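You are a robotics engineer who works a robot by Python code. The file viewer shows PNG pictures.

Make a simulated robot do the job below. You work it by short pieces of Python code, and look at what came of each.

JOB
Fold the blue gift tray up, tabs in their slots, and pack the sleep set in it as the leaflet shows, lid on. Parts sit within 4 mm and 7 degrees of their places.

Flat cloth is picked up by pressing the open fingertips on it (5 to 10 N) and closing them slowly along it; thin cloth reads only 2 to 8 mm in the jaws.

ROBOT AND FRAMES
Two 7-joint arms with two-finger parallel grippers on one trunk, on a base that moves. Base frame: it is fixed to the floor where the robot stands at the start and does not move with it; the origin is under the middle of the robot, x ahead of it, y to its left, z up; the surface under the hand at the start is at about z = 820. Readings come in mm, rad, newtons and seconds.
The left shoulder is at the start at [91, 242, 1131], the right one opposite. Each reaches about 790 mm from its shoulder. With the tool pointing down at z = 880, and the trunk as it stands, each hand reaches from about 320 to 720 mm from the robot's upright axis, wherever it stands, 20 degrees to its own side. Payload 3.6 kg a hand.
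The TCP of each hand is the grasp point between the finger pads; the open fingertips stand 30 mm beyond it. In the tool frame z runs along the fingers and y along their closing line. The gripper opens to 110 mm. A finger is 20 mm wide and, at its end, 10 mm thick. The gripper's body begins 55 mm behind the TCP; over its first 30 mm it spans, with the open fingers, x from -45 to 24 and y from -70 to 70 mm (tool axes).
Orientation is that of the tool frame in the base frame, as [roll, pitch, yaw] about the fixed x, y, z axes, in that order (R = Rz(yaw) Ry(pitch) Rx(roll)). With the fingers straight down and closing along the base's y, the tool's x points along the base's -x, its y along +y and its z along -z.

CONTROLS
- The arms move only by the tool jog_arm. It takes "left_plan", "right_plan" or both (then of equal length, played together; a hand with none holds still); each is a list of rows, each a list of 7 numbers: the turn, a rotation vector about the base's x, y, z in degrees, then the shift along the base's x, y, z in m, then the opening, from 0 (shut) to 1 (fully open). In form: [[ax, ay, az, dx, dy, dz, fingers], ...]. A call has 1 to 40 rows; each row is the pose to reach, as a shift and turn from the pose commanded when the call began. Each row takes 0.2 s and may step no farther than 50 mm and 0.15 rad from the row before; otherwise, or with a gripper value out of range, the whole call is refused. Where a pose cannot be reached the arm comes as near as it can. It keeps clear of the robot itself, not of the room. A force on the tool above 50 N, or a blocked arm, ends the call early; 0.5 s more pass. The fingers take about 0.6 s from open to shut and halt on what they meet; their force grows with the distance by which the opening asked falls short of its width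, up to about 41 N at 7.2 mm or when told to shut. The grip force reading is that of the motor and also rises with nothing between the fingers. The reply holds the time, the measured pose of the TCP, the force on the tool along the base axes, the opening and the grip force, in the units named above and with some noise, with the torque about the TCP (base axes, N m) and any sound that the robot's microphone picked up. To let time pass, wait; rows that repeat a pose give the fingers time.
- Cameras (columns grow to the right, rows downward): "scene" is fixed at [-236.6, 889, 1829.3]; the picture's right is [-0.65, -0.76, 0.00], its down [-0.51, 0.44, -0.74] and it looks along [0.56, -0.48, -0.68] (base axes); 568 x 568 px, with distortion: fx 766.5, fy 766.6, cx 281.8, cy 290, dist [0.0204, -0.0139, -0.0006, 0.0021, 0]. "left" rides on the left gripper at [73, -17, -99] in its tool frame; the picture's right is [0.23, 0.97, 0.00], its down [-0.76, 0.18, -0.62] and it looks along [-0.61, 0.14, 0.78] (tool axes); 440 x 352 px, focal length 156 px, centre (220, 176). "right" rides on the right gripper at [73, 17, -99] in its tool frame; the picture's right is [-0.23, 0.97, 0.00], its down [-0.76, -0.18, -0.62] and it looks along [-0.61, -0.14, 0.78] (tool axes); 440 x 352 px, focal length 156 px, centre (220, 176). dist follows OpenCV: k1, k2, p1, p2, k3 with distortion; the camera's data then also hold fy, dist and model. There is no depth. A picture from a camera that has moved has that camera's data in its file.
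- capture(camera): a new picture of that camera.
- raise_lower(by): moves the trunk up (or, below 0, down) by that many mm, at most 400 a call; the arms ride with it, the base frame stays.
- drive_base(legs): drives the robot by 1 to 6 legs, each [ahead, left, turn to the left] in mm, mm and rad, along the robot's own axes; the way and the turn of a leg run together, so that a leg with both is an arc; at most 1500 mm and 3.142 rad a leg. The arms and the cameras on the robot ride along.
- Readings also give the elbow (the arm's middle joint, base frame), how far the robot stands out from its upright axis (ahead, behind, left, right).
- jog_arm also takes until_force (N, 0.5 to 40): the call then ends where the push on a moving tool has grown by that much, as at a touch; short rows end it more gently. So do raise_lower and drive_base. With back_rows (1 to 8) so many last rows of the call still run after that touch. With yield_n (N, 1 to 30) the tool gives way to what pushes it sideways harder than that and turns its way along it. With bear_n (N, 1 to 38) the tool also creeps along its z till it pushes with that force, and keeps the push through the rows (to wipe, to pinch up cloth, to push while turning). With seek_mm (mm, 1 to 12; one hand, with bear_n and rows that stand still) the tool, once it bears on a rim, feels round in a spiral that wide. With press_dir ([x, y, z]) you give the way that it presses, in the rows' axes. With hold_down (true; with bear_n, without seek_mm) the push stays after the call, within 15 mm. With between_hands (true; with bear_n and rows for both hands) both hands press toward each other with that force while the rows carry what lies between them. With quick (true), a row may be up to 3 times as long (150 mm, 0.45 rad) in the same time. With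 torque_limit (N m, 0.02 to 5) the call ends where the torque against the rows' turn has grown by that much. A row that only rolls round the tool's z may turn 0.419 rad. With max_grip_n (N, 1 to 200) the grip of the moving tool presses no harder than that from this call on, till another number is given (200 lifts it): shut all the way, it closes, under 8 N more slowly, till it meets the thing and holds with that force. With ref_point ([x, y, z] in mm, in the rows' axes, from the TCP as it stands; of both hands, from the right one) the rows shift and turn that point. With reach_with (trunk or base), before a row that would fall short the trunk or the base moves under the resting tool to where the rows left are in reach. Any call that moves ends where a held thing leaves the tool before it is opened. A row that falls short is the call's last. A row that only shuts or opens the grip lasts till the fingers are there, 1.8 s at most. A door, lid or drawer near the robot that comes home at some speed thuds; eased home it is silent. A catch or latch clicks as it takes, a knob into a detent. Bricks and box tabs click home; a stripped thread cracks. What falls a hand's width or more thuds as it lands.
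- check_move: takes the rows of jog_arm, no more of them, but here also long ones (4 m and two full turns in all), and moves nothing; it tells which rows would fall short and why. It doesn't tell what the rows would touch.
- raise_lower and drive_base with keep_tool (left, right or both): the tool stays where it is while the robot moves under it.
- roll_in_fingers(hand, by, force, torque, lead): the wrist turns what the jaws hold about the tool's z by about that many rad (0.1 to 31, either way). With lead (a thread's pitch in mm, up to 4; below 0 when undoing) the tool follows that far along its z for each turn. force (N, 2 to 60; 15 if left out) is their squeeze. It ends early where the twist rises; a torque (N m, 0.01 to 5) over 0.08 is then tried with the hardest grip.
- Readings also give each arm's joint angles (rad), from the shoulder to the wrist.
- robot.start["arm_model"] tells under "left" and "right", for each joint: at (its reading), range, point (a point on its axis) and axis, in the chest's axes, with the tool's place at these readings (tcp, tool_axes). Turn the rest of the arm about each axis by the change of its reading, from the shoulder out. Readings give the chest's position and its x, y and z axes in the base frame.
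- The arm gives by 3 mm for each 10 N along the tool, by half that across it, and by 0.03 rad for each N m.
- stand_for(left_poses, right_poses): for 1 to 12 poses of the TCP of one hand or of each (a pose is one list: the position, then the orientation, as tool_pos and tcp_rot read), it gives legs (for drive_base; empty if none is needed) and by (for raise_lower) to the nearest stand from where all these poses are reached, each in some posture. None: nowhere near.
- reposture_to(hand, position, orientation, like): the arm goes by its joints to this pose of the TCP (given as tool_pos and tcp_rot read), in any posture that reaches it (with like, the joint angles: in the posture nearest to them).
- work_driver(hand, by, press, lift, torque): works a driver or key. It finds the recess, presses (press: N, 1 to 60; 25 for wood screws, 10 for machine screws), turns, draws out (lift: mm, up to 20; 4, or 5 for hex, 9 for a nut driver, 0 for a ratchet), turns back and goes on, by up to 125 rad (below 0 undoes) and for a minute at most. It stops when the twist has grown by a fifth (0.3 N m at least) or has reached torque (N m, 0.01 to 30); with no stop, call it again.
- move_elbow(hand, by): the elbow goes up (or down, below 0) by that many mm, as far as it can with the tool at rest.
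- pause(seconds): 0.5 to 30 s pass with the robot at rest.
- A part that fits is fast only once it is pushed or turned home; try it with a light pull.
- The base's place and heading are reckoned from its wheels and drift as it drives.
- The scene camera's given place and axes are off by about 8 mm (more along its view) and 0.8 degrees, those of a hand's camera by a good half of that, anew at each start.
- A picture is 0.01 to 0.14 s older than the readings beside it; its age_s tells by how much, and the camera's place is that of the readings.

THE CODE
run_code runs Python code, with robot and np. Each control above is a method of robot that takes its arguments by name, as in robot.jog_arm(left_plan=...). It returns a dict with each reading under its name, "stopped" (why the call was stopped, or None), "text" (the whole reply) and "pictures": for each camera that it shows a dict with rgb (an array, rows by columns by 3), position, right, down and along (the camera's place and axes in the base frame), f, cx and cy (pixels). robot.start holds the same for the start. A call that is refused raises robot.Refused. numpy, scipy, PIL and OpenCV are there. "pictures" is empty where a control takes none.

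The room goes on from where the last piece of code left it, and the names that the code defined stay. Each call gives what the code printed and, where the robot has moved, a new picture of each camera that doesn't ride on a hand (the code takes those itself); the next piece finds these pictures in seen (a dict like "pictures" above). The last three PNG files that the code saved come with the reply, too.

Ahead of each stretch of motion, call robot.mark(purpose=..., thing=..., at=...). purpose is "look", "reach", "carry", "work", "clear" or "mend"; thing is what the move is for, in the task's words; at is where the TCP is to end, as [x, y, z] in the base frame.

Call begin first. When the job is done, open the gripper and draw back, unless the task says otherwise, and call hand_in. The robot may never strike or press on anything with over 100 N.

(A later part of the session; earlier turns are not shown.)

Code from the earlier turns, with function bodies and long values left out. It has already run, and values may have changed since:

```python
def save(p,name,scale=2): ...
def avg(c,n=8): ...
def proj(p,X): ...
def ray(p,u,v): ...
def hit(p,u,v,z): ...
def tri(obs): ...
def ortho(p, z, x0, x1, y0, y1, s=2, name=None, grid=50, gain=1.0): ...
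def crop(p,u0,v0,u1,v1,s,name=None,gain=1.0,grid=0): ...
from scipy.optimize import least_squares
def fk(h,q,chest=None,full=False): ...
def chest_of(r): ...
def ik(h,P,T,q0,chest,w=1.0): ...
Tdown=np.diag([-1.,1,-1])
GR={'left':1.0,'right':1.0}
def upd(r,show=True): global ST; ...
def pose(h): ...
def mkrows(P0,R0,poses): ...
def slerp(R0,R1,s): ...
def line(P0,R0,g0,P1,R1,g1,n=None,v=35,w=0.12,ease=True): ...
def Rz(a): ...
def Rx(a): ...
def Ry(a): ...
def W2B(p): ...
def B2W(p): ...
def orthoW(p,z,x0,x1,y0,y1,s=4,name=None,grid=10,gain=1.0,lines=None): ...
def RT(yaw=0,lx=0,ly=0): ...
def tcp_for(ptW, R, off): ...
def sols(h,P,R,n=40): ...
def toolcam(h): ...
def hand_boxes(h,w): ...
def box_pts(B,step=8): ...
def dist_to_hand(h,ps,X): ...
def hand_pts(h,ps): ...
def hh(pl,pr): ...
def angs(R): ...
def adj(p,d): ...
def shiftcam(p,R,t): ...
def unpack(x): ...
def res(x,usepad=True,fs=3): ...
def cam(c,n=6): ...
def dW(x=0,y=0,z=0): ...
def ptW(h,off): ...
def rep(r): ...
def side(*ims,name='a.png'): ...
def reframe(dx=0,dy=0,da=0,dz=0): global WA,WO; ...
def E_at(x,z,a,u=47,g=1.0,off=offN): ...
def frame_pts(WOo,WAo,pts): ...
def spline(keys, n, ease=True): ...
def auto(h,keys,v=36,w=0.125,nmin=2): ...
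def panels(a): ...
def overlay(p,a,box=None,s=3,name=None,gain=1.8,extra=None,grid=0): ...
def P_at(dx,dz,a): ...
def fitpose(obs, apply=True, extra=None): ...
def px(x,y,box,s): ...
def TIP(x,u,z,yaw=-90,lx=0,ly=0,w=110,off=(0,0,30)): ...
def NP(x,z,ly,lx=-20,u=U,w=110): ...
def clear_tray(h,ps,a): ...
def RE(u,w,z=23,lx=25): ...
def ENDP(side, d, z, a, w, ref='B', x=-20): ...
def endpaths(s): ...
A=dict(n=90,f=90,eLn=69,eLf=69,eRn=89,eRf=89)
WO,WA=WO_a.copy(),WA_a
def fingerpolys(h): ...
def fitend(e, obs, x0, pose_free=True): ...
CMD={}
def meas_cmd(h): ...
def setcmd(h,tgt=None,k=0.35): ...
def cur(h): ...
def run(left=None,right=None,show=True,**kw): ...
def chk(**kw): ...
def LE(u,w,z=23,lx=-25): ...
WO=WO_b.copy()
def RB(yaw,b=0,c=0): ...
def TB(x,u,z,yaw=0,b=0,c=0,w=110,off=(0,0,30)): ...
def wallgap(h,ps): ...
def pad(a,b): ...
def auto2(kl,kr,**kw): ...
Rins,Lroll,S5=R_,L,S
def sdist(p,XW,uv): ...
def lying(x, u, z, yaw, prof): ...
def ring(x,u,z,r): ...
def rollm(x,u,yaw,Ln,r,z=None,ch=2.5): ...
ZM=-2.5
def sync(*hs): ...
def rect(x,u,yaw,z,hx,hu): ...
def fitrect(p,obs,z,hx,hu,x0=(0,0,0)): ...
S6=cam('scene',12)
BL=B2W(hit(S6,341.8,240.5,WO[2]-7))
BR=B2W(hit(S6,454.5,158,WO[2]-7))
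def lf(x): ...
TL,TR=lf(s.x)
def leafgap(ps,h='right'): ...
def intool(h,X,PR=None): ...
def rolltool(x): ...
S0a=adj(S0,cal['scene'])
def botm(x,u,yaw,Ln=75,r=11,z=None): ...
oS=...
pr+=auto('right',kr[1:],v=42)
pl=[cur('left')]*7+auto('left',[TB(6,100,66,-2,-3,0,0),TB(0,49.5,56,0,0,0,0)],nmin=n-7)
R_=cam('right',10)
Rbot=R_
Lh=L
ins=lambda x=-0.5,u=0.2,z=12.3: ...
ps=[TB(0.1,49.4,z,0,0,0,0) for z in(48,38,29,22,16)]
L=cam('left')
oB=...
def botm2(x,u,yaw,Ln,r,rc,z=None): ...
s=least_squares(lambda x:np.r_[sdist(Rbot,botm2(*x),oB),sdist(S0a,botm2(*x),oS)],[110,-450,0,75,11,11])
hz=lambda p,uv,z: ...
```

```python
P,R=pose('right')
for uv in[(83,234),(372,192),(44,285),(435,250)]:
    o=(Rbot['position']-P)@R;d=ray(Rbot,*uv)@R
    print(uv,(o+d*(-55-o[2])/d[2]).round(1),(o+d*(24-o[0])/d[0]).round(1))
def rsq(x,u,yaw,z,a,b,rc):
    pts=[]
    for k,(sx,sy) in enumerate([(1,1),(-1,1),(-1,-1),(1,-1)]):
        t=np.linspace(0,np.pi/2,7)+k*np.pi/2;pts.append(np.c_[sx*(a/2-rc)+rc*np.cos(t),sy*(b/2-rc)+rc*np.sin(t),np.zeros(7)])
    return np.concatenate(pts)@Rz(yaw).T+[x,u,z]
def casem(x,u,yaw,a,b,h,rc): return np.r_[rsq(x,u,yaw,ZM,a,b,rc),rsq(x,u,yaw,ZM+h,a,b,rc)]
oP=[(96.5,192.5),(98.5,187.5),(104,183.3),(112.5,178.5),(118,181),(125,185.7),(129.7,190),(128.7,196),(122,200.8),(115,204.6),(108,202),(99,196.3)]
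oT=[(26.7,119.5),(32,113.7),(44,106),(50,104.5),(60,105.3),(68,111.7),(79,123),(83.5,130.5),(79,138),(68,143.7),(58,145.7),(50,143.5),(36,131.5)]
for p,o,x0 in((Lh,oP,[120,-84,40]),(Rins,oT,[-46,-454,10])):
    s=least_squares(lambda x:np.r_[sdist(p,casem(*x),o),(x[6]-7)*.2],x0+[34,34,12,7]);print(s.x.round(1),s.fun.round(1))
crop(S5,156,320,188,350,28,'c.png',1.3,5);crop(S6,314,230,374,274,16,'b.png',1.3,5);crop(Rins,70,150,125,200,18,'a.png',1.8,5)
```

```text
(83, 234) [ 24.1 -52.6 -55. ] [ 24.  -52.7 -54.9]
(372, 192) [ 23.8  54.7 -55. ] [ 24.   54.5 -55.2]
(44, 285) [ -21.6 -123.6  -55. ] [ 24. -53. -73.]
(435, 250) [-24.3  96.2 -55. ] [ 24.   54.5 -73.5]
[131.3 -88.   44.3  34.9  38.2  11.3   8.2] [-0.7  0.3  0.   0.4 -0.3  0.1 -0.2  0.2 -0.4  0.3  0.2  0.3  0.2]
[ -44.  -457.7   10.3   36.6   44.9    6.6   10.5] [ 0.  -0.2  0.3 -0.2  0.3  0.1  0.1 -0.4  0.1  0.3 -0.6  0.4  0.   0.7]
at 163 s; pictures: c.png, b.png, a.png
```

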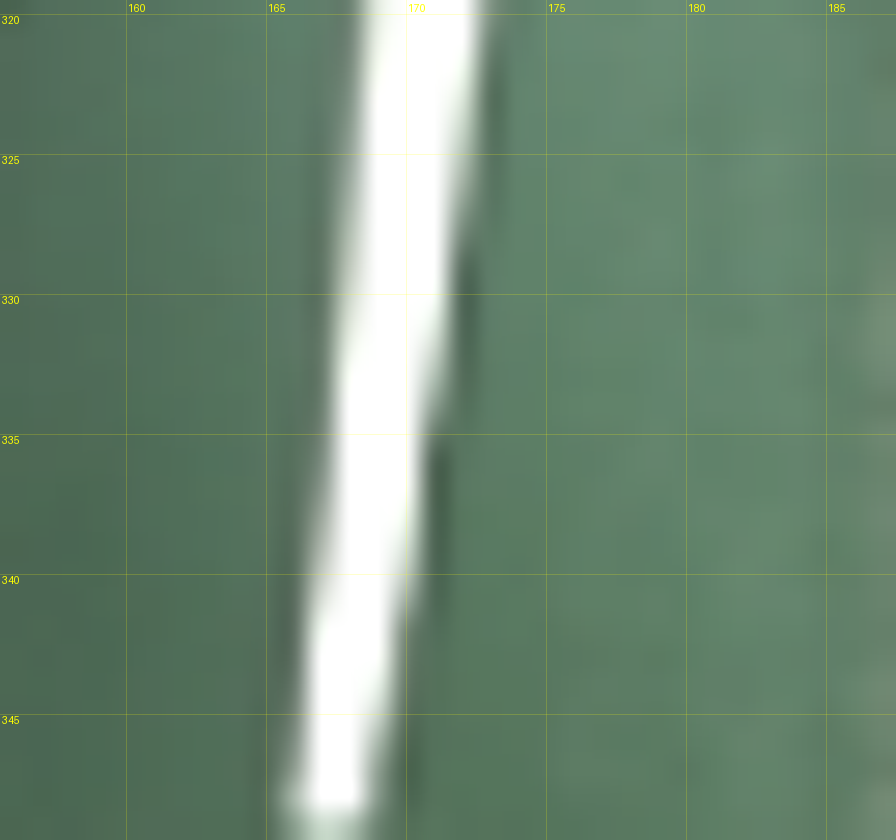

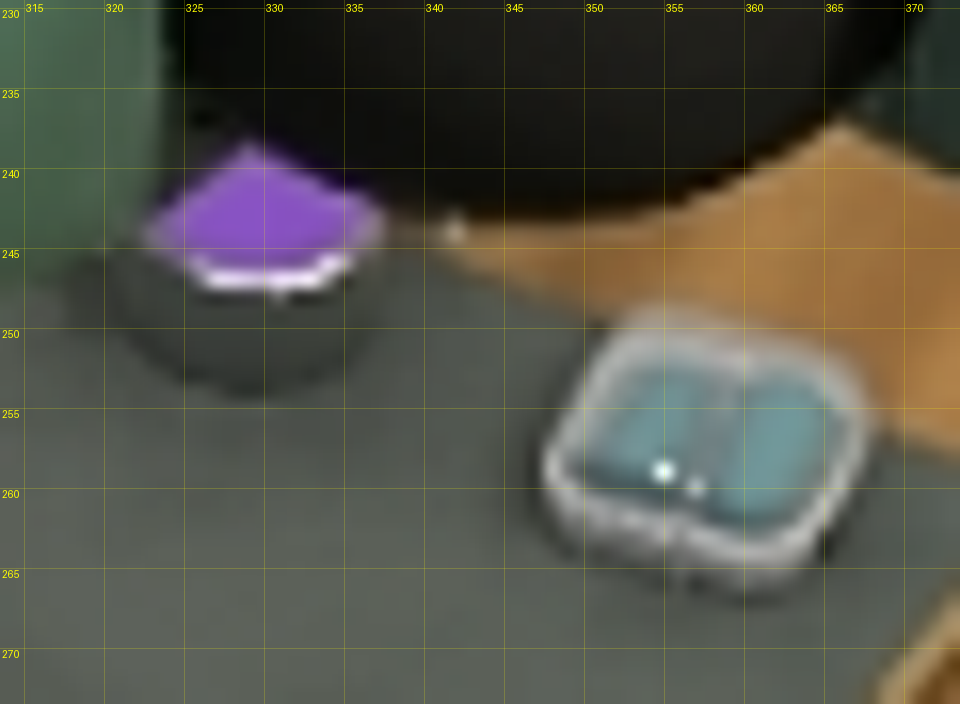

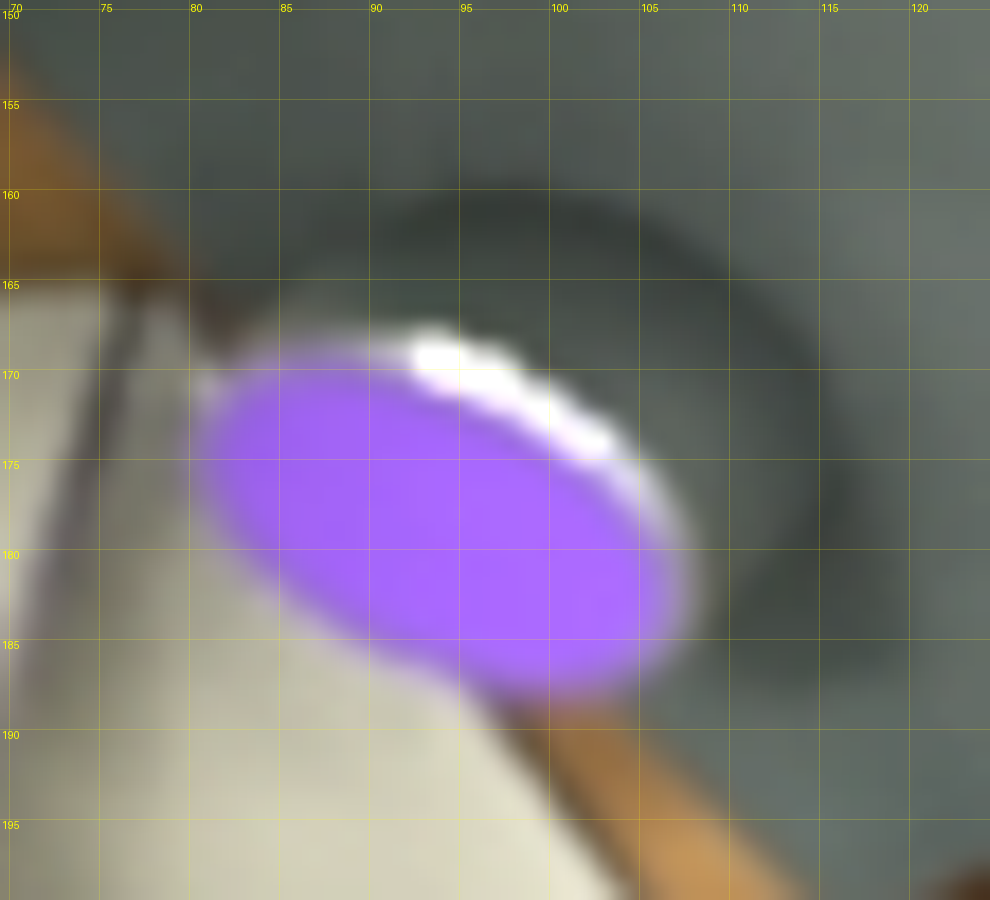

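```python
def hand_boxes(h,w):
    s=-1 if h=='left' else 1
    B=[((-10,10),(w/2,w/2+10),(0,30)),((-10,10),(-w/2-10,-w/2),(0,30)),((-10,10),(w/2,w/2+15),(-72,0)),((-10,10),(-w/2-15,-w/2),(-72,0)),
       ((-45,24),(-55,55),(-85,-55)),((-45,30),(-56,56),(-115,-85)),((-45,45),(-45,45),(-230,-115)),((62,102),(s*17-20,s*17+20),(-130,-88))]
    return np.array(B,float)
def chain(h,first,keys,**kw):
    sv=CMD[h],GR[h];CMD[h]=first[-1][:2];GR[h]=first[-1][2]
    try: return list(first)+auto(h,keys,**kw)
    finally: CMD[h],GR[h]=sv
sync('left','right')
f=[TB(-0.3,48.2,21,0.2,0,0,31),TB(-0.3,48,21,0.2,0,0,31.5),TB(-0.3,47.8,25,0.2,0,0,31.5),TB(-0.3,47.5,33,0.2,0,0,31.5),TB(0,47,46,0,0,0,32)]
pl=chain('left',f,[TB(25,30,64,-8,0,0,38),TB(90,-50,60,-34,0,0,48),TB(122,-82,42,-46,0,0,50)],v=28)
gB=TB(112.8,-449.5,9,1.5,-11,-13,30,off=(0,0,27.3))
pr=auto('right',[TB(112.8,-449.5,9,1.5,-12,-13,31,off=(0,0,48)),gB],v=9);pl,pr=pad(pl,pr)
print(len(pl),leafgap(pr),wallgap('left',pl),clear_tray('left',pl,A));chk(left=pl,right=pr)
```

```text
15 [43.0, 37.0, 30.0, 25.0, 21.0, 17.0, 15.0, 15.0, 15.0, 15.0, 15.0, 15.0, 15.0, 15.0, 15.0] [170.0, 170.0, 170.0, 170.0, 170.0, 160.0, 146.0, 129.0, 110.0, 90.0, 71.0, 54.0, 40.0, 29.0, 21.0] [2.3, 2.2, 2.4, 2.7, 6.7, 15.2, 25.2, 24.8, 24.3, 23.5, 23.2, 27.3, 30.9, 38.1, 45.4]
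left hand would fall short: row 13, 14, 15 (row 13: the arm is stretched; short by 4.0 mm and 0.017 rad; the last pose is in reach with the trunk moved by -100.0 mm; with reach_with the robot looks for a place from which the rows are in reach)
at 163 s; pictures: scene
```

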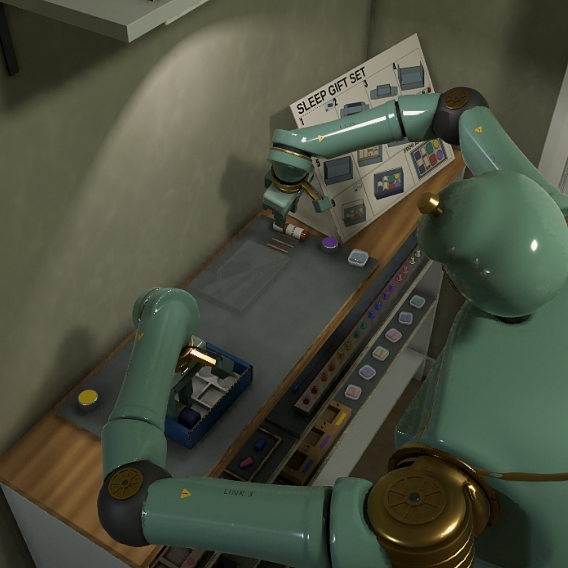

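```python
for c_ in(-8,-12,-16):
    pl=chain('left',f,[TB(25,30,64,-8,0,c_*.25,38),TB(88,-45,60,-34,0,c_*.75,48),TB(118,-77,42,-46,0,c_,50)],v=28)
    print(c_,end=' ');chk(left=pl+[TB(129,-87,4,-46,0,c_,46)])
```

```text
-8 left hand would fall short: row 16 (row 16: joint 2 at its end (1 is at the shoulder); short by 21.0 mm and 0.0 rad; the last pose is in reach with the trunk moved by -150.0 mm; with reach_with the robot looks for a place from which the rows are in reach)
-12 every row is in reach
-16 every row is in reach
at 163 s; pictures: scene
```

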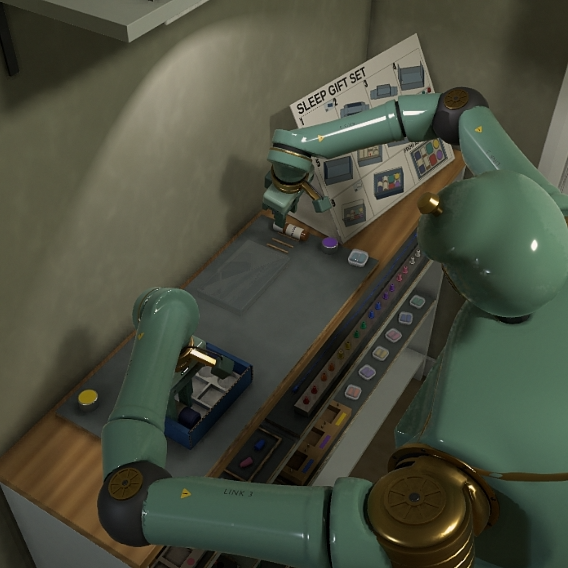

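```python
c_=-14
pl=chain('left',f,[TB(25,30,64,-8,0,c_*.25,38),TB(88,-45,60,-34,0,c_*.75,48),TB(120,-79,40,-46,0,c_,50)],v=28)
pr=auto('right',[TB(112.8,-449.5,9,1.5,-12,-13,31,off=(0,0,48)),gB],v=9);pl,pr=pad(pl,pr)
robot.mark(purpose='reach',thing='bottle (left hand lets go of the roll and goes to the pink case)',at=pr[-1][0].tolist())
r=run(left=pl,right=pr)
S=cam('scene');L=cam('left',10);R_=cam('right',10);Lp=L
crop(L,0,0,440,264,2.6,'a.png',1.5,20)
crop(R_,140,40,300,230,5.5,'b.png',1.8,10)
```

```text
t 166.3 stopped:  {}
  left tipW [119.6, -76.2, 42.1] ang [-45.7, -9.8, -9.7] F_W [0.4, 1.4, 5.5] w 49.5 0.4 q [1.54, -0.09, -1.18, 0.77, 1.66, -1.73, 0.48]
  right tipW [112.3, -448.9, 7.0] ang [3.8, -10.1, -13.7] F_W [-0.2, 0.1, -0.1] w 30.5 0.0 q [1.95, 0.8, -2.16, 1.3, -1.96, 1.23, -2.95]
at 166 s; pictures: scene, a.png, b.png
```

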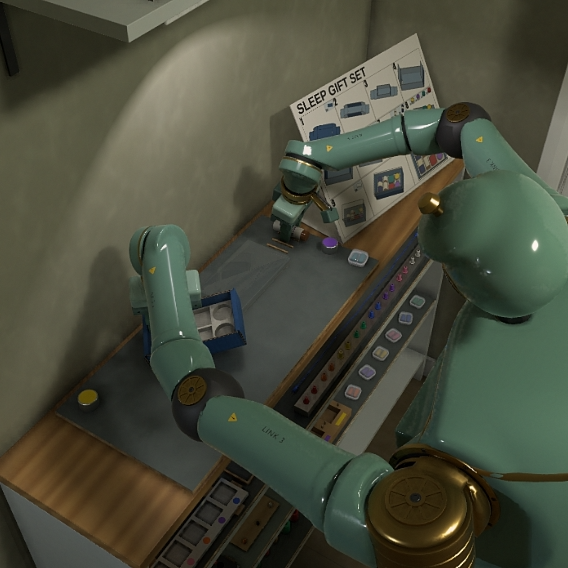

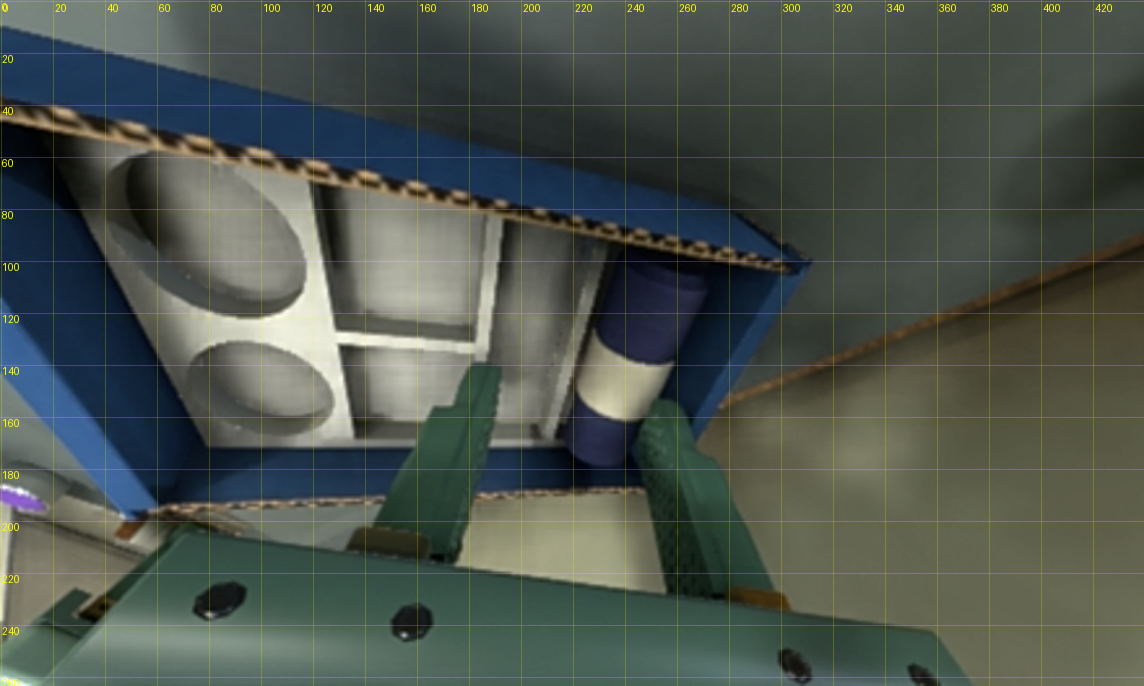

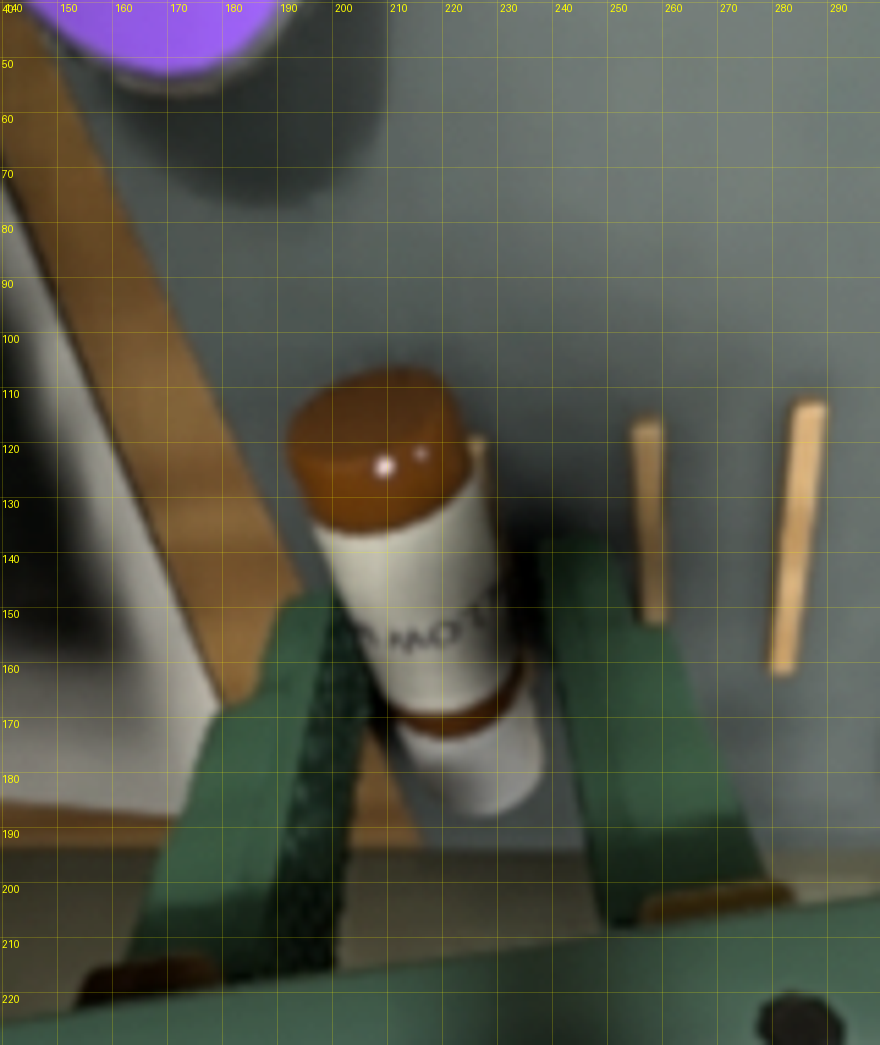

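```python
crop(S,100,230,280,410,6,'a.png',1.7,10)
crop(L,180,60,330,230,6.5,'b.png',2.0,10)
crop(L,0,0,200,220,5,'c.png',1.8,10)
print(r['text'][:700])
```

```text
time: 166.3
left_tool_pos: [579.3, 438.5, 903.5]
left_tcp_rot: [3.139, 0.24, 2.603]
left_ft_force: [0.0, 1.5, 5.5]
left_ft_torque: [0.07, -0.03, -0.05]
left_width: 49.5
left_finger_force: 0.4
left_joint angles: [1.541, -0.089, -1.185, 0.771, 1.658, -1.73, 0.476]
left_elbow: [274.3, 568.5, 1069.1]
right_tool_pos: [671.2, 77.3, 868.0]
right_tcp_rot: [-2.949, 0.226, -2.8]
right_ft_force: [-0.2, 0.0, -0.1]
right_ft_torque: [0.0, 0.05, -0.02]
right_width: 30.5
right_finger_force: 0.0
right_joint angles: [1.95, 0.801, -2.162, 1.304, -1.957, 1.232, -2.946]
right_elbow: [398.4, -54.2, 1157.0]
left joints allow a turn about the tool's z of: [3.491, -2.443]
right joints allow a turn about the tool's z
at 166 s; pictures: a.png, b.png, c.png
```

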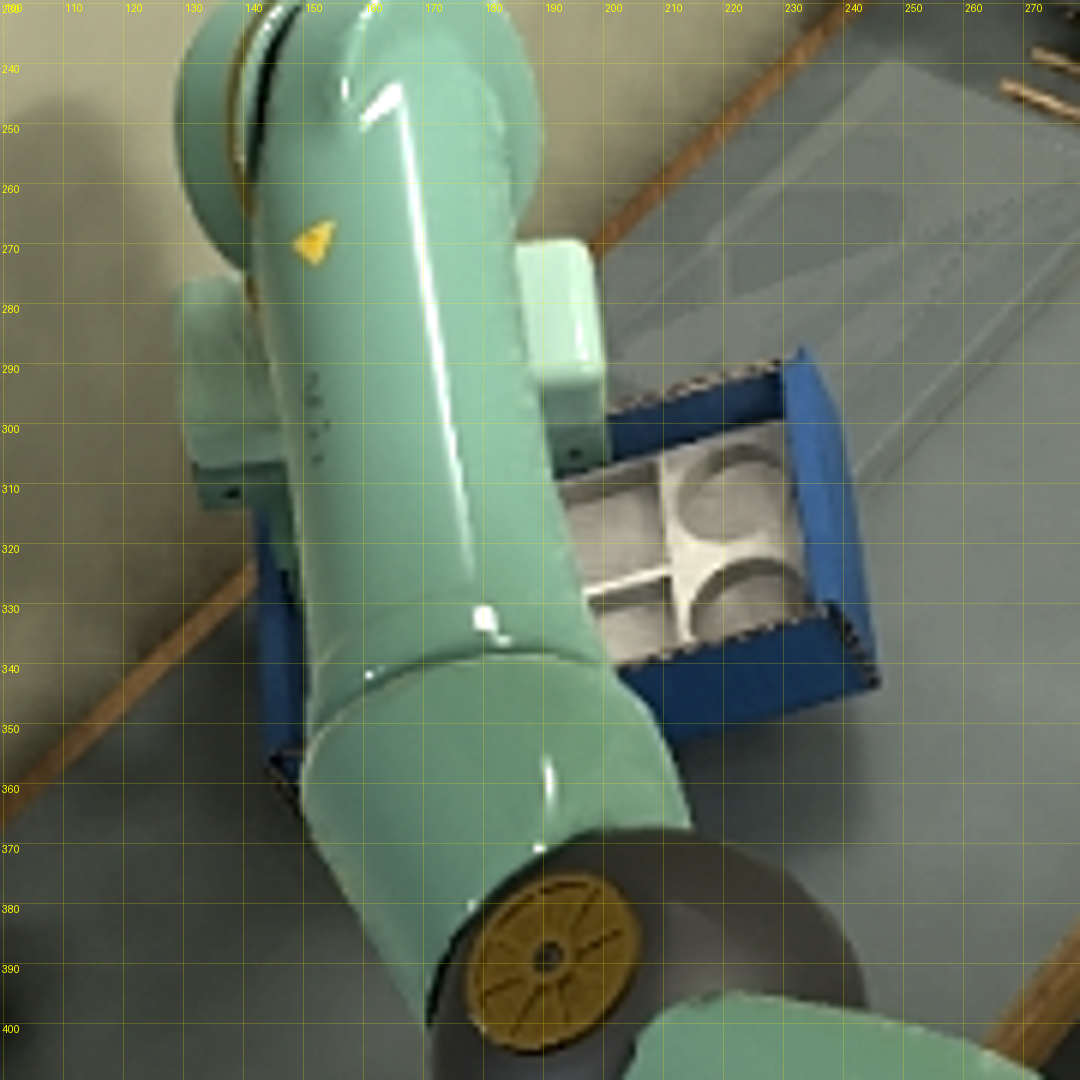

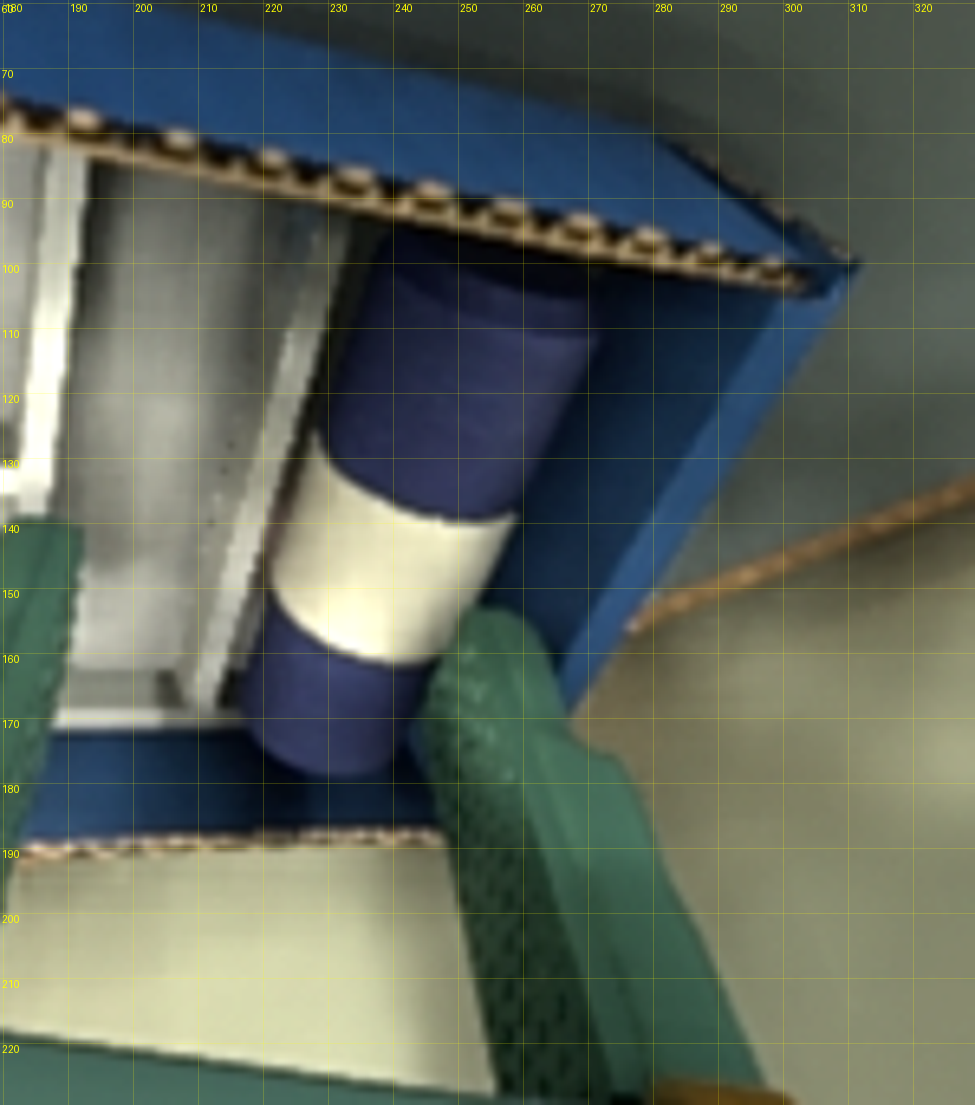

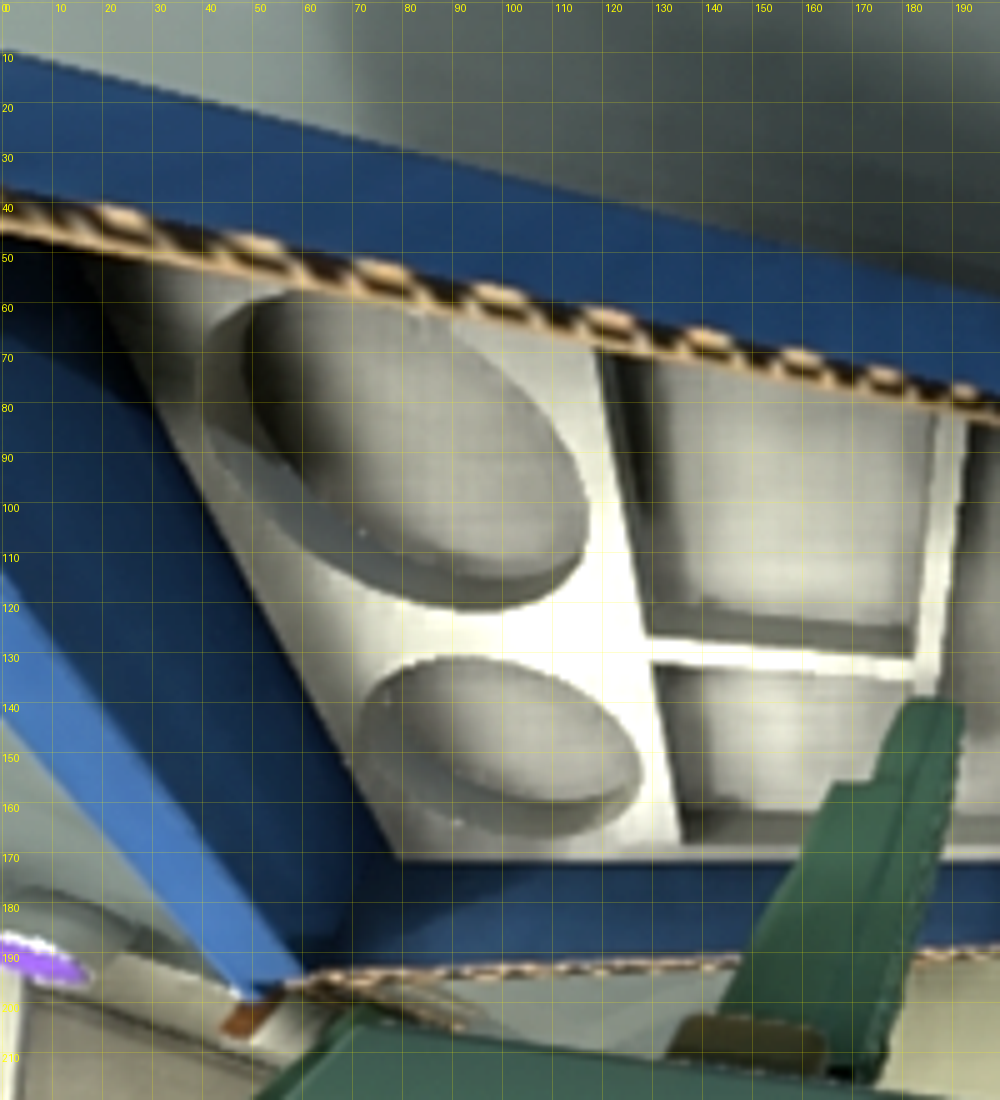

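```python
def T6(x): return Rz(x[3])@Ry(x[5])@Rx(x[4]),np.array(x[:3],float)
def ap(x,X): R,t=T6(x);return np.asarray(X,float)@R.T+t
def fit6(obs,x0):
    s=least_squares(lambda x:np.concatenate([proj(p,W2B(ap(x,[m])))[0]-uv for p,uv,m in obs]),x0);print(s.x.round(1),s.fun.round(1).tolist());return s.x
obs=[(L,(312,100),(-47.5,83.5,39)),(L,(48.5,199.5),(47.5,-83.5,39)),(L,(279,80),(-47.3,83.5,-2.5)),(L,(79,171.5),(43.5,-73.7,12.3)),(L,(128.5,126.5),(-2.2,-31,12.3)),(L,(129.5,131.7),(2.2,-31,12.3)),(L,(136,168),(39.5,-31,12.3)),(L,(182.5,131.5),(-2.2,6.3,12.3)),(L,(208.5,168.5),(39.5,35.7,12.3)),(L,(212.5,168.3),(39.5,40,12.3)),
(S,(233.3,287),(47.5,-83.5,39)),(S,(239.5,330.5),(-47.5,-83.5,39)),(S,(246,343.5),(-47.3,-83.5,-2.5)),(S,(144,355.5),(-47.5,83.5,39))]
X6=fit6(obs,[80,-110,10,-46,-10,0]);R6,t6=T6(X6)
print('bottom corners FL,FR,BR,BL',ap(X6,rect(0,0,0,-2.5,47.3,83.5)).round(1))
for f_ in fingerpolys('left')[::2]: print('tip in tray',((f_-t6)@R6).round(1).tolist())
oRl=[(228,126),(221,147),(217,166),(222,175),(231,179),(239,176),(258.5,139),(271,112)]
s=least_squares(lambda x:sdist(L,ap(X6,rollm(x[0],x[1],x[3],75,13.6,z=x[2])),oRl),[0,55,17,0]);print('roll in tray',s.x.round(1),s.fun.round(1))
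print('old case in tray',((np.array([128,-86,11])-t6)@R6).round(1))
ex=[ap(X6,e) for e in ins(0,0)+[rect(0,0,0,-2.5,47.3,83.5)]]
overlay(L,None,(0,0,440,264),2.6,'a.png',1.6,extra=ex+fingerpolys('left'));overlay(S,None,(100,230,280,410),6,'b.png',1.7,extra=ex+fingerpolys('left')+[rsq(128,-86,44,11,35,35,7)])
```

```text
[ 77.4 -97.5  27.7 -47.2 -14.7  -8.2] [-0.3, 0.7, 1.4, 1.9, 1.3, 0.6, -0.5, -0.5, -0.1, -0.8, -0.1, -0.6, -0.1, 0.1, -0.7, -1.1, -0.5, 0.4, -0.5, 0.6, -0.3, -0.2, 0.6, 0.6, 0.6, 0.6, 0.5, 1.5]
bottom corners FL,FR,BR,BL [[ 106.7  -11.2   -2.4]
 [ -16.  -116.4   39.5]
 [  47.5 -185.1   53.1]
 [ 170.3  -79.9   11.1]]
tip in tray [[24.6, 64.6, 30.8], [4.7, 64.9, 28.9], [4.6, 74.5, 31.5], [24.5, 74.3, 33.4]]
tip in tray [[25.2, 16.8, 18.0], [5.3, 17.0, 16.1], [5.4, 7.4, 13.5], [25.3, 7.1, 15.5]]
roll in tray [-3.1 55.2 19.7 -0.1] [-0.   0.7 -0.8 -0.1  0.6 -0.8  0.3  0.1]
old case in tray [23.3 48.6 -8.2]
at 166 s; pictures: a.png, b.png
```

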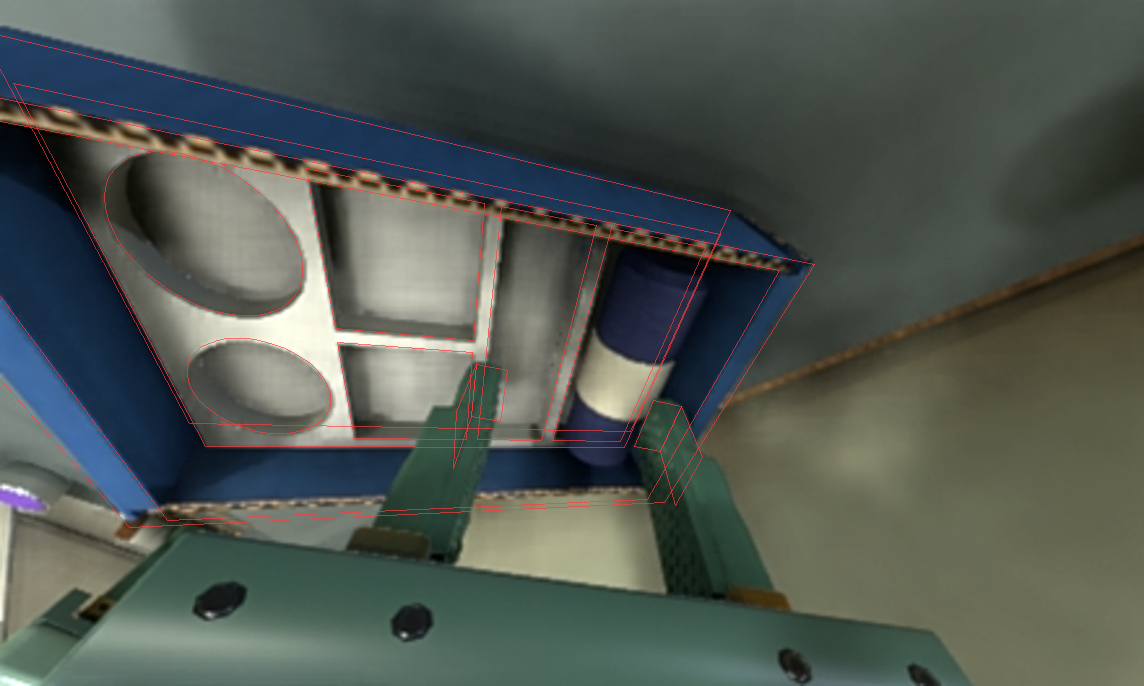

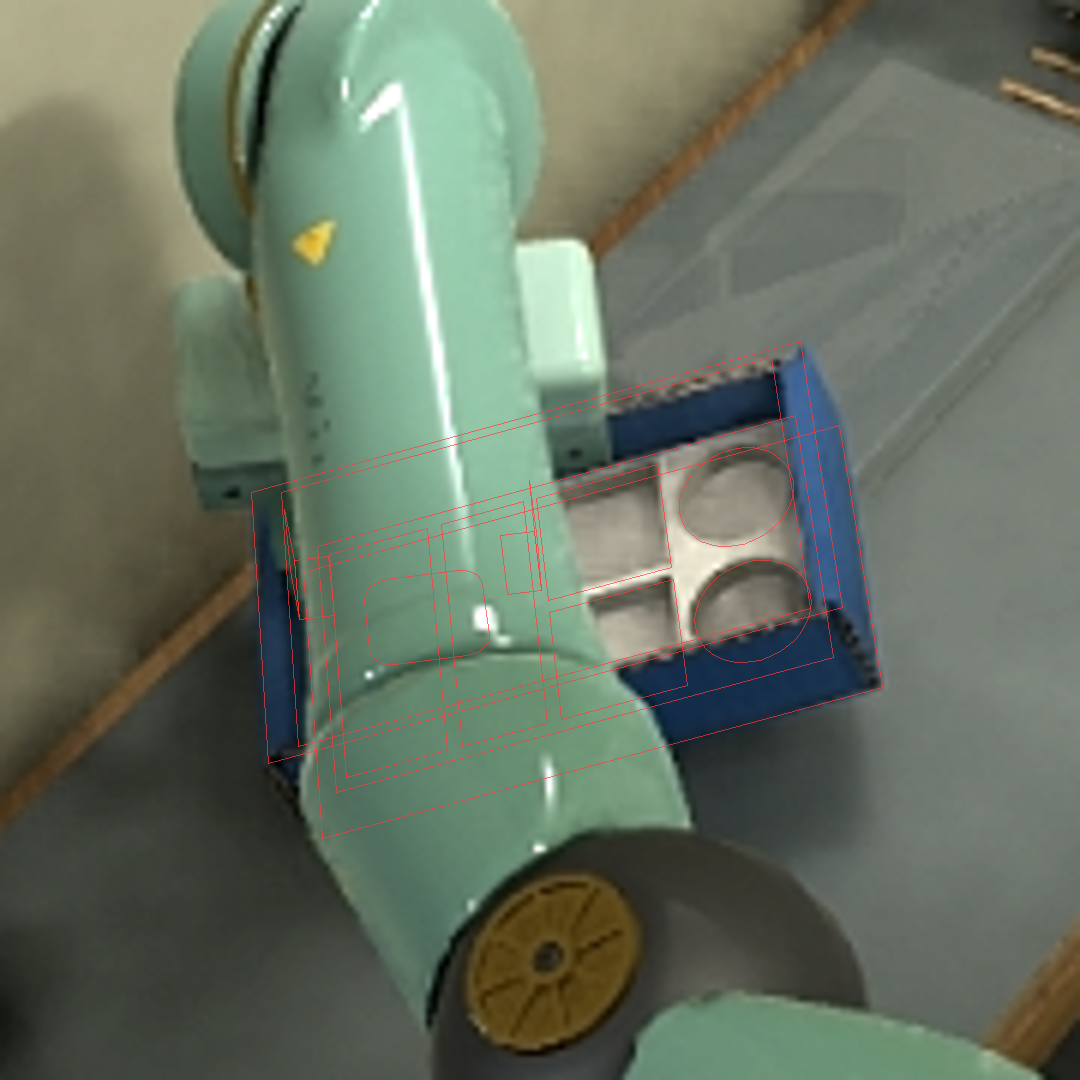

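```python
setcmd('left');P,R,g=cur('left');eu=Rz(WA)@Rz(-47.2)@[0,1,0]
ps=[(P-eu*a+[0,0,z],R,g) for a,z in[(0.5,2),(1.8,3.5),(3.3,4.5),(5,5.3),(6.8,6),(8.6,6.8),(10.4,8),(12,10),(13.5,12.5),(15,15.5)]]
robot.mark(purpose='mend',thing='blue gift tray',at=ps[-1][0].tolist())
r=run(left=ps)
S=cam('scene');L=cam('left',8)
crop(L,0,0,440,264,2.6,'a.png',1.6,20);crop(S,100,230,280,410,6,'b.png',1.7,10)
```

```text
t 168.6 stopped:  {}
  left tipW [110.1, -89.7, 56.0] ang [-45.5, -9.9, -9.6] F_W [0.3, -1.0, -0.2] w 49.6 0.0 q [1.55, -0.08, -1.18, 0.84, 1.68, -1.77, 0.56]
  right tipW [112.7, -449.0, 7.0] ang [3.8, -10.2, -13.6] F_W [0.8, 0.4, -0.2] w 30.5 0.0 q [1.95, 0.8, -2.16, 1.31, -1.96, 1.23, -2.95]
at 169 s; pictures: scene, a.png, b.png
```

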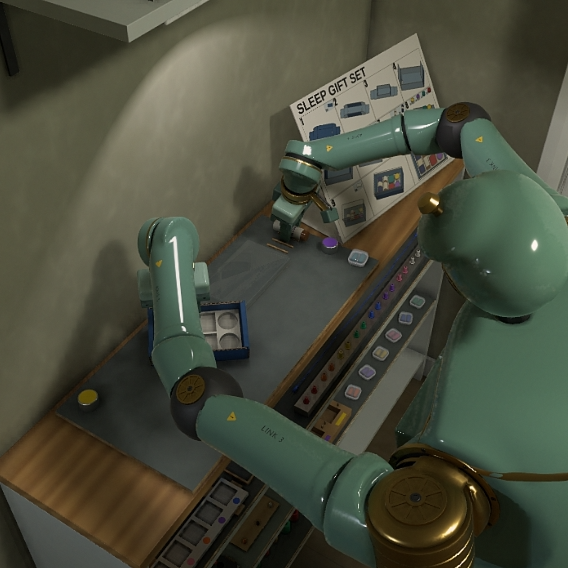

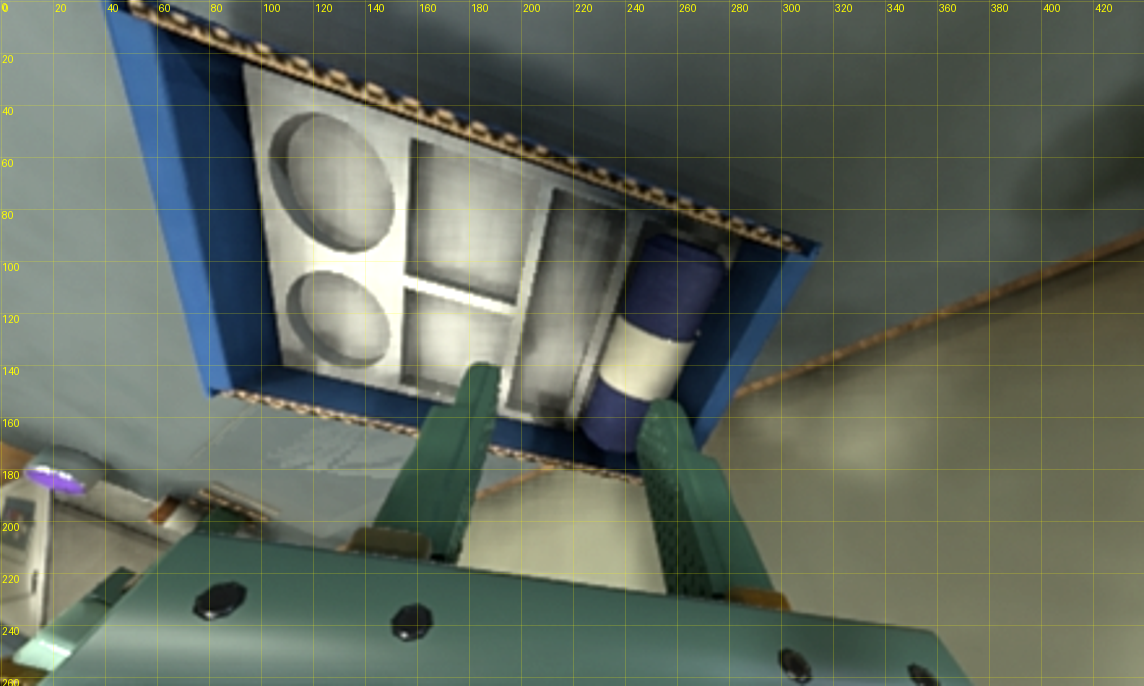

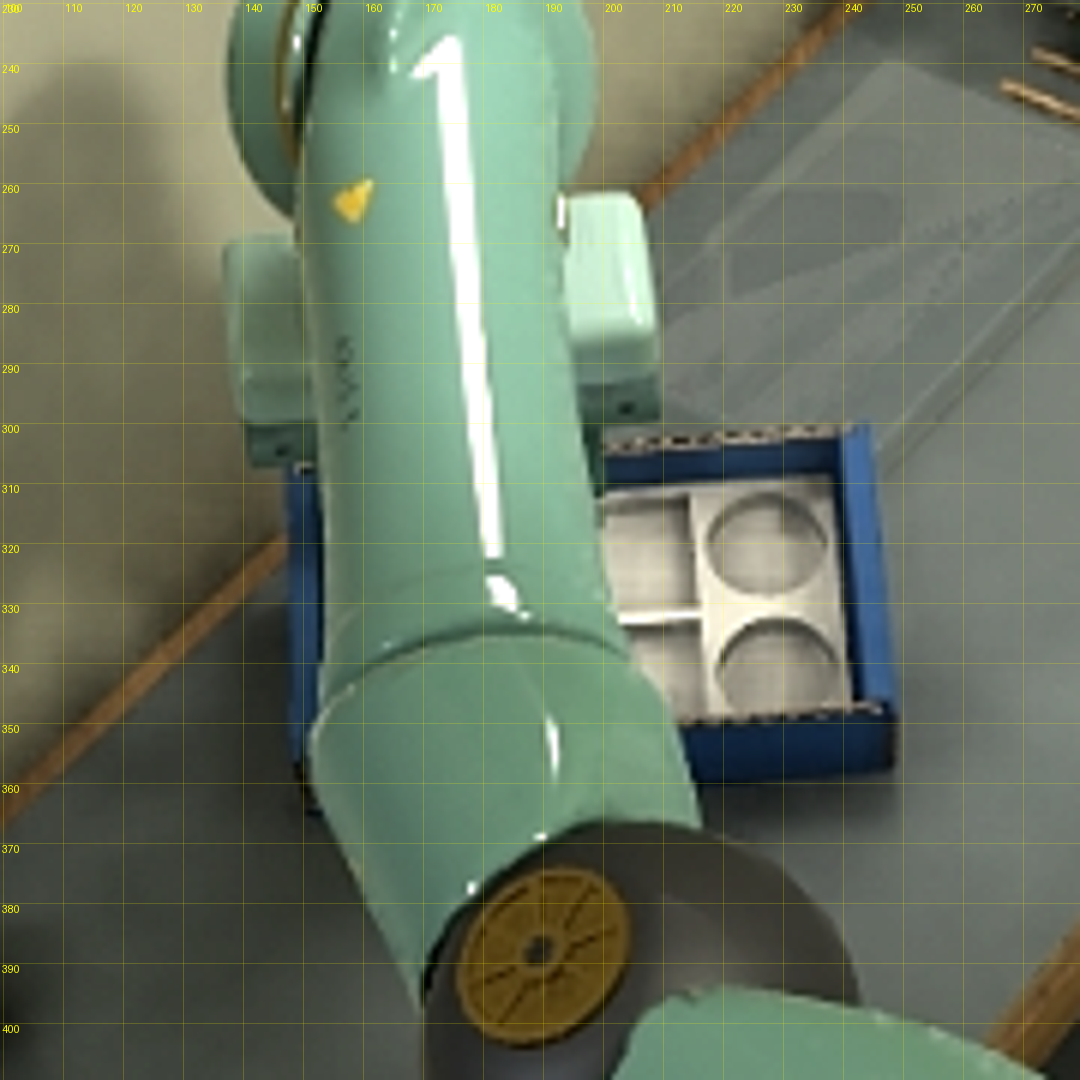

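```python
q=lambda x,y:(x/2.6-.5,y/2.6-.5);qs=lambda x,y:(100+x/6-.5,230+y/6-.5)
obs=[(L,q(822,242),(-47.5,83.5,39)),(L,q(209,398),(47.5,-83.5,39)),(L,q(243,63),(-43.5,-73.7,12.3)),(L,q(283,366),(43.5,-73.7,12.3)),(L,q(411,137),(-39.5,-31,12.3)),(L,q(406,274),(-2.2,-31,12.3)),(L,q(405,287),(2.2,-31,12.3)),(L,q(402,383),(39.5,-31,12.3)),(L,q(516,305),(-2.2,6.3,12.3)),(L,q(554,187),(-39.5,10.4,12.3)),(L,q(508,409),(39.5,10.4,12.3)),(L,q(565,425),(39.5,35.7,12.3)),
(S,qs(872,422),(47.5,-83.5,39)),(S,qs(893,712),(-47.5,-83.5,39)),(S,qs(895,768),(-47.3,-83.5,-2.5)),(S,qs(286,463),(47.5,83.5,39)),(S,qs(293,763),(-47.5,83.5,39))]
X6=fit6(obs,[77,-97,10,-46,5,0]);R6,t6=T6(X6)
print('bottom corners FL,FR,BR,BL',ap(X6,rect(0,0,0,-2.5,47.3,83.5)).round(1))
for f_ in fingerpolys('left')[::2]: print('tip in tray',((f_-t6)@R6).round(1).tolist())
ex=[ap(X6,e) for e in ins(0,0)+[rect(0,0,0,-2.5,47.3,83.5)]]
overlay(L,None,(200,60,330,200),7.5,'a.png',2,extra=ex+fingerpolys('left'),grid=10)
```

```text
[  81.5 -103.2   13.6  -49.4    1.2  -17.5] [-0.2, -0.3, -0.6, 0.7, 1.2, -0.2, 0.6, -0.4, 0.3, 0.1, -0.2, -0.5, -0.0, -0.3, -0.6, 0.1, -0.4, -0.5, -0.7, -0.9, -1.2, -0.3, -0.2, -1.0, -2.4, -1.6, -0.5, -1.0, -1.5, -0.3, -0.7, -1.2, 0.1, -1.4]
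bottom corners FL,FR,BR,BL [[ 115.7  -14.8   -1.4]
 [ -10.4 -124.3   -4.6]
 [  48.4 -192.8   23.8]
 [ 174.4  -83.2   27.1]]
tip in tray [[29.4, 56.6, 36.5], [9.5, 55.6, 37.8], [9.0, 65.6, 37.8], [28.9, 66.6, 36.5]]
tip in tray [[31.9, 7.1, 36.7], [12.0, 6.1, 38.0], [12.5, -3.9, 38.1], [32.4, -2.9, 36.7]]
at 169 s; pictures: a.png
```

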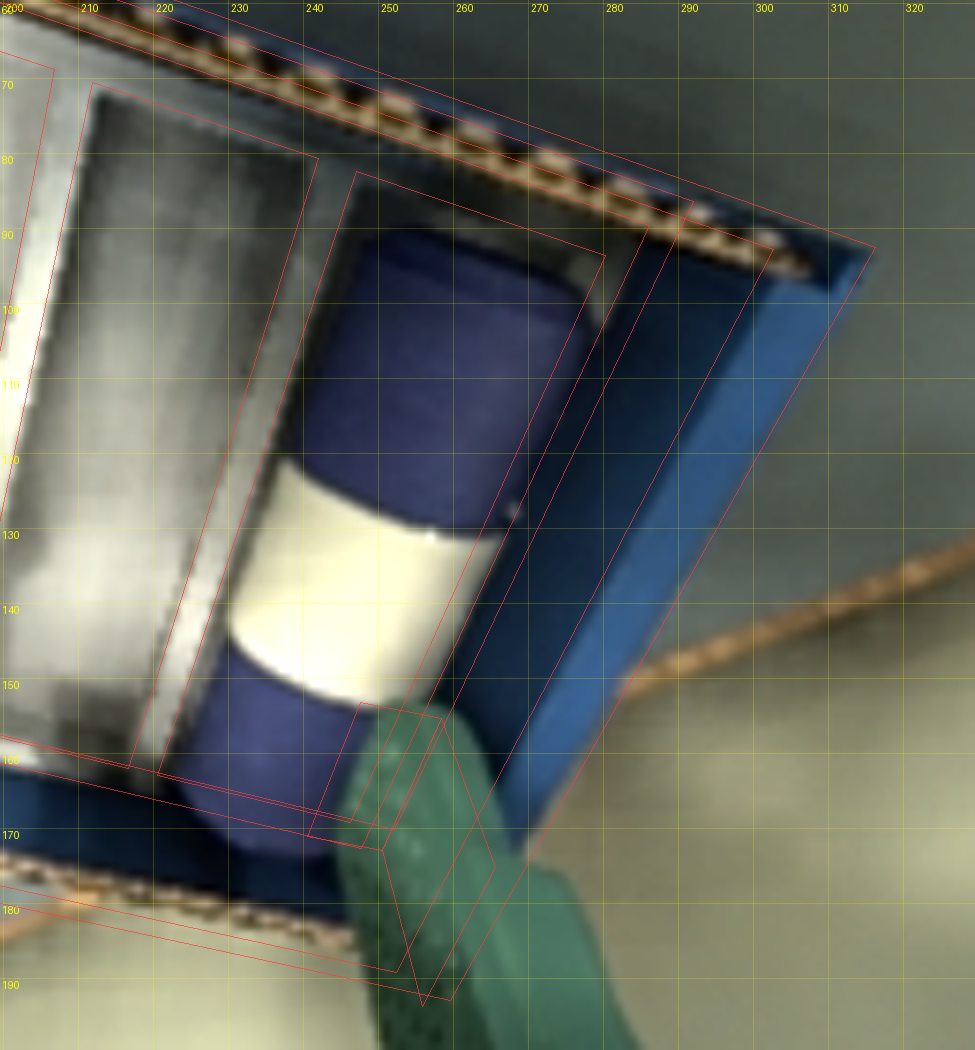

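```python
def HT(x6,pt,w,b=0,c=0,off=(0,0,30)):
    R=Rz(WA)@T6(x6)[0]@Rx(b)@Ry(c)@Tdown;return (tcp_for(ap(x6,pt),R,off),R,w/110)
sync('left')
pl=auto('left',[HT(X6,(17,22,49),42),HT(X6,(6,-45,54),28),HT(X6,(0,-77,47),24),HT(X6,(0,-79,32),24),HT(X6,(0,-79,16),24)],v=22)
print(len(pl),[((B2W(p[0]+p[1]@[0,0,30])-t6)@R6).round(0).tolist() for p in pl],[hh(p,cur('right')) for p in pl][::3])
chk(left=pl+[TB(18,-152,50,-48,0,0,0),TB(0,-79,50,0,0,0,0),TB(0,-79,16,0,0,0,0)])
```

```text
13 [[21.0, 30.0, 41.0], [20.0, 27.0, 45.0], [18.0, 23.0, 49.0], [14.0, 15.0, 50.0], [11.0, -0.0, 51.0], [9.0, -21.0, 53.0], [7.0, -40.0, 54.0], [4.0, -57.0, 54.0], [1.0, -72.0, 50.0], [0.0, -78.0, 44.0], [0.0, -79.0, 32.0], [-0.0, -79.0, 23.0], [0.0, -79.0, 16.0]] [225.1, 227.8, 200.0, 184.3, 180.0]
every row is in reach
at 169 s; pictures: scene
```

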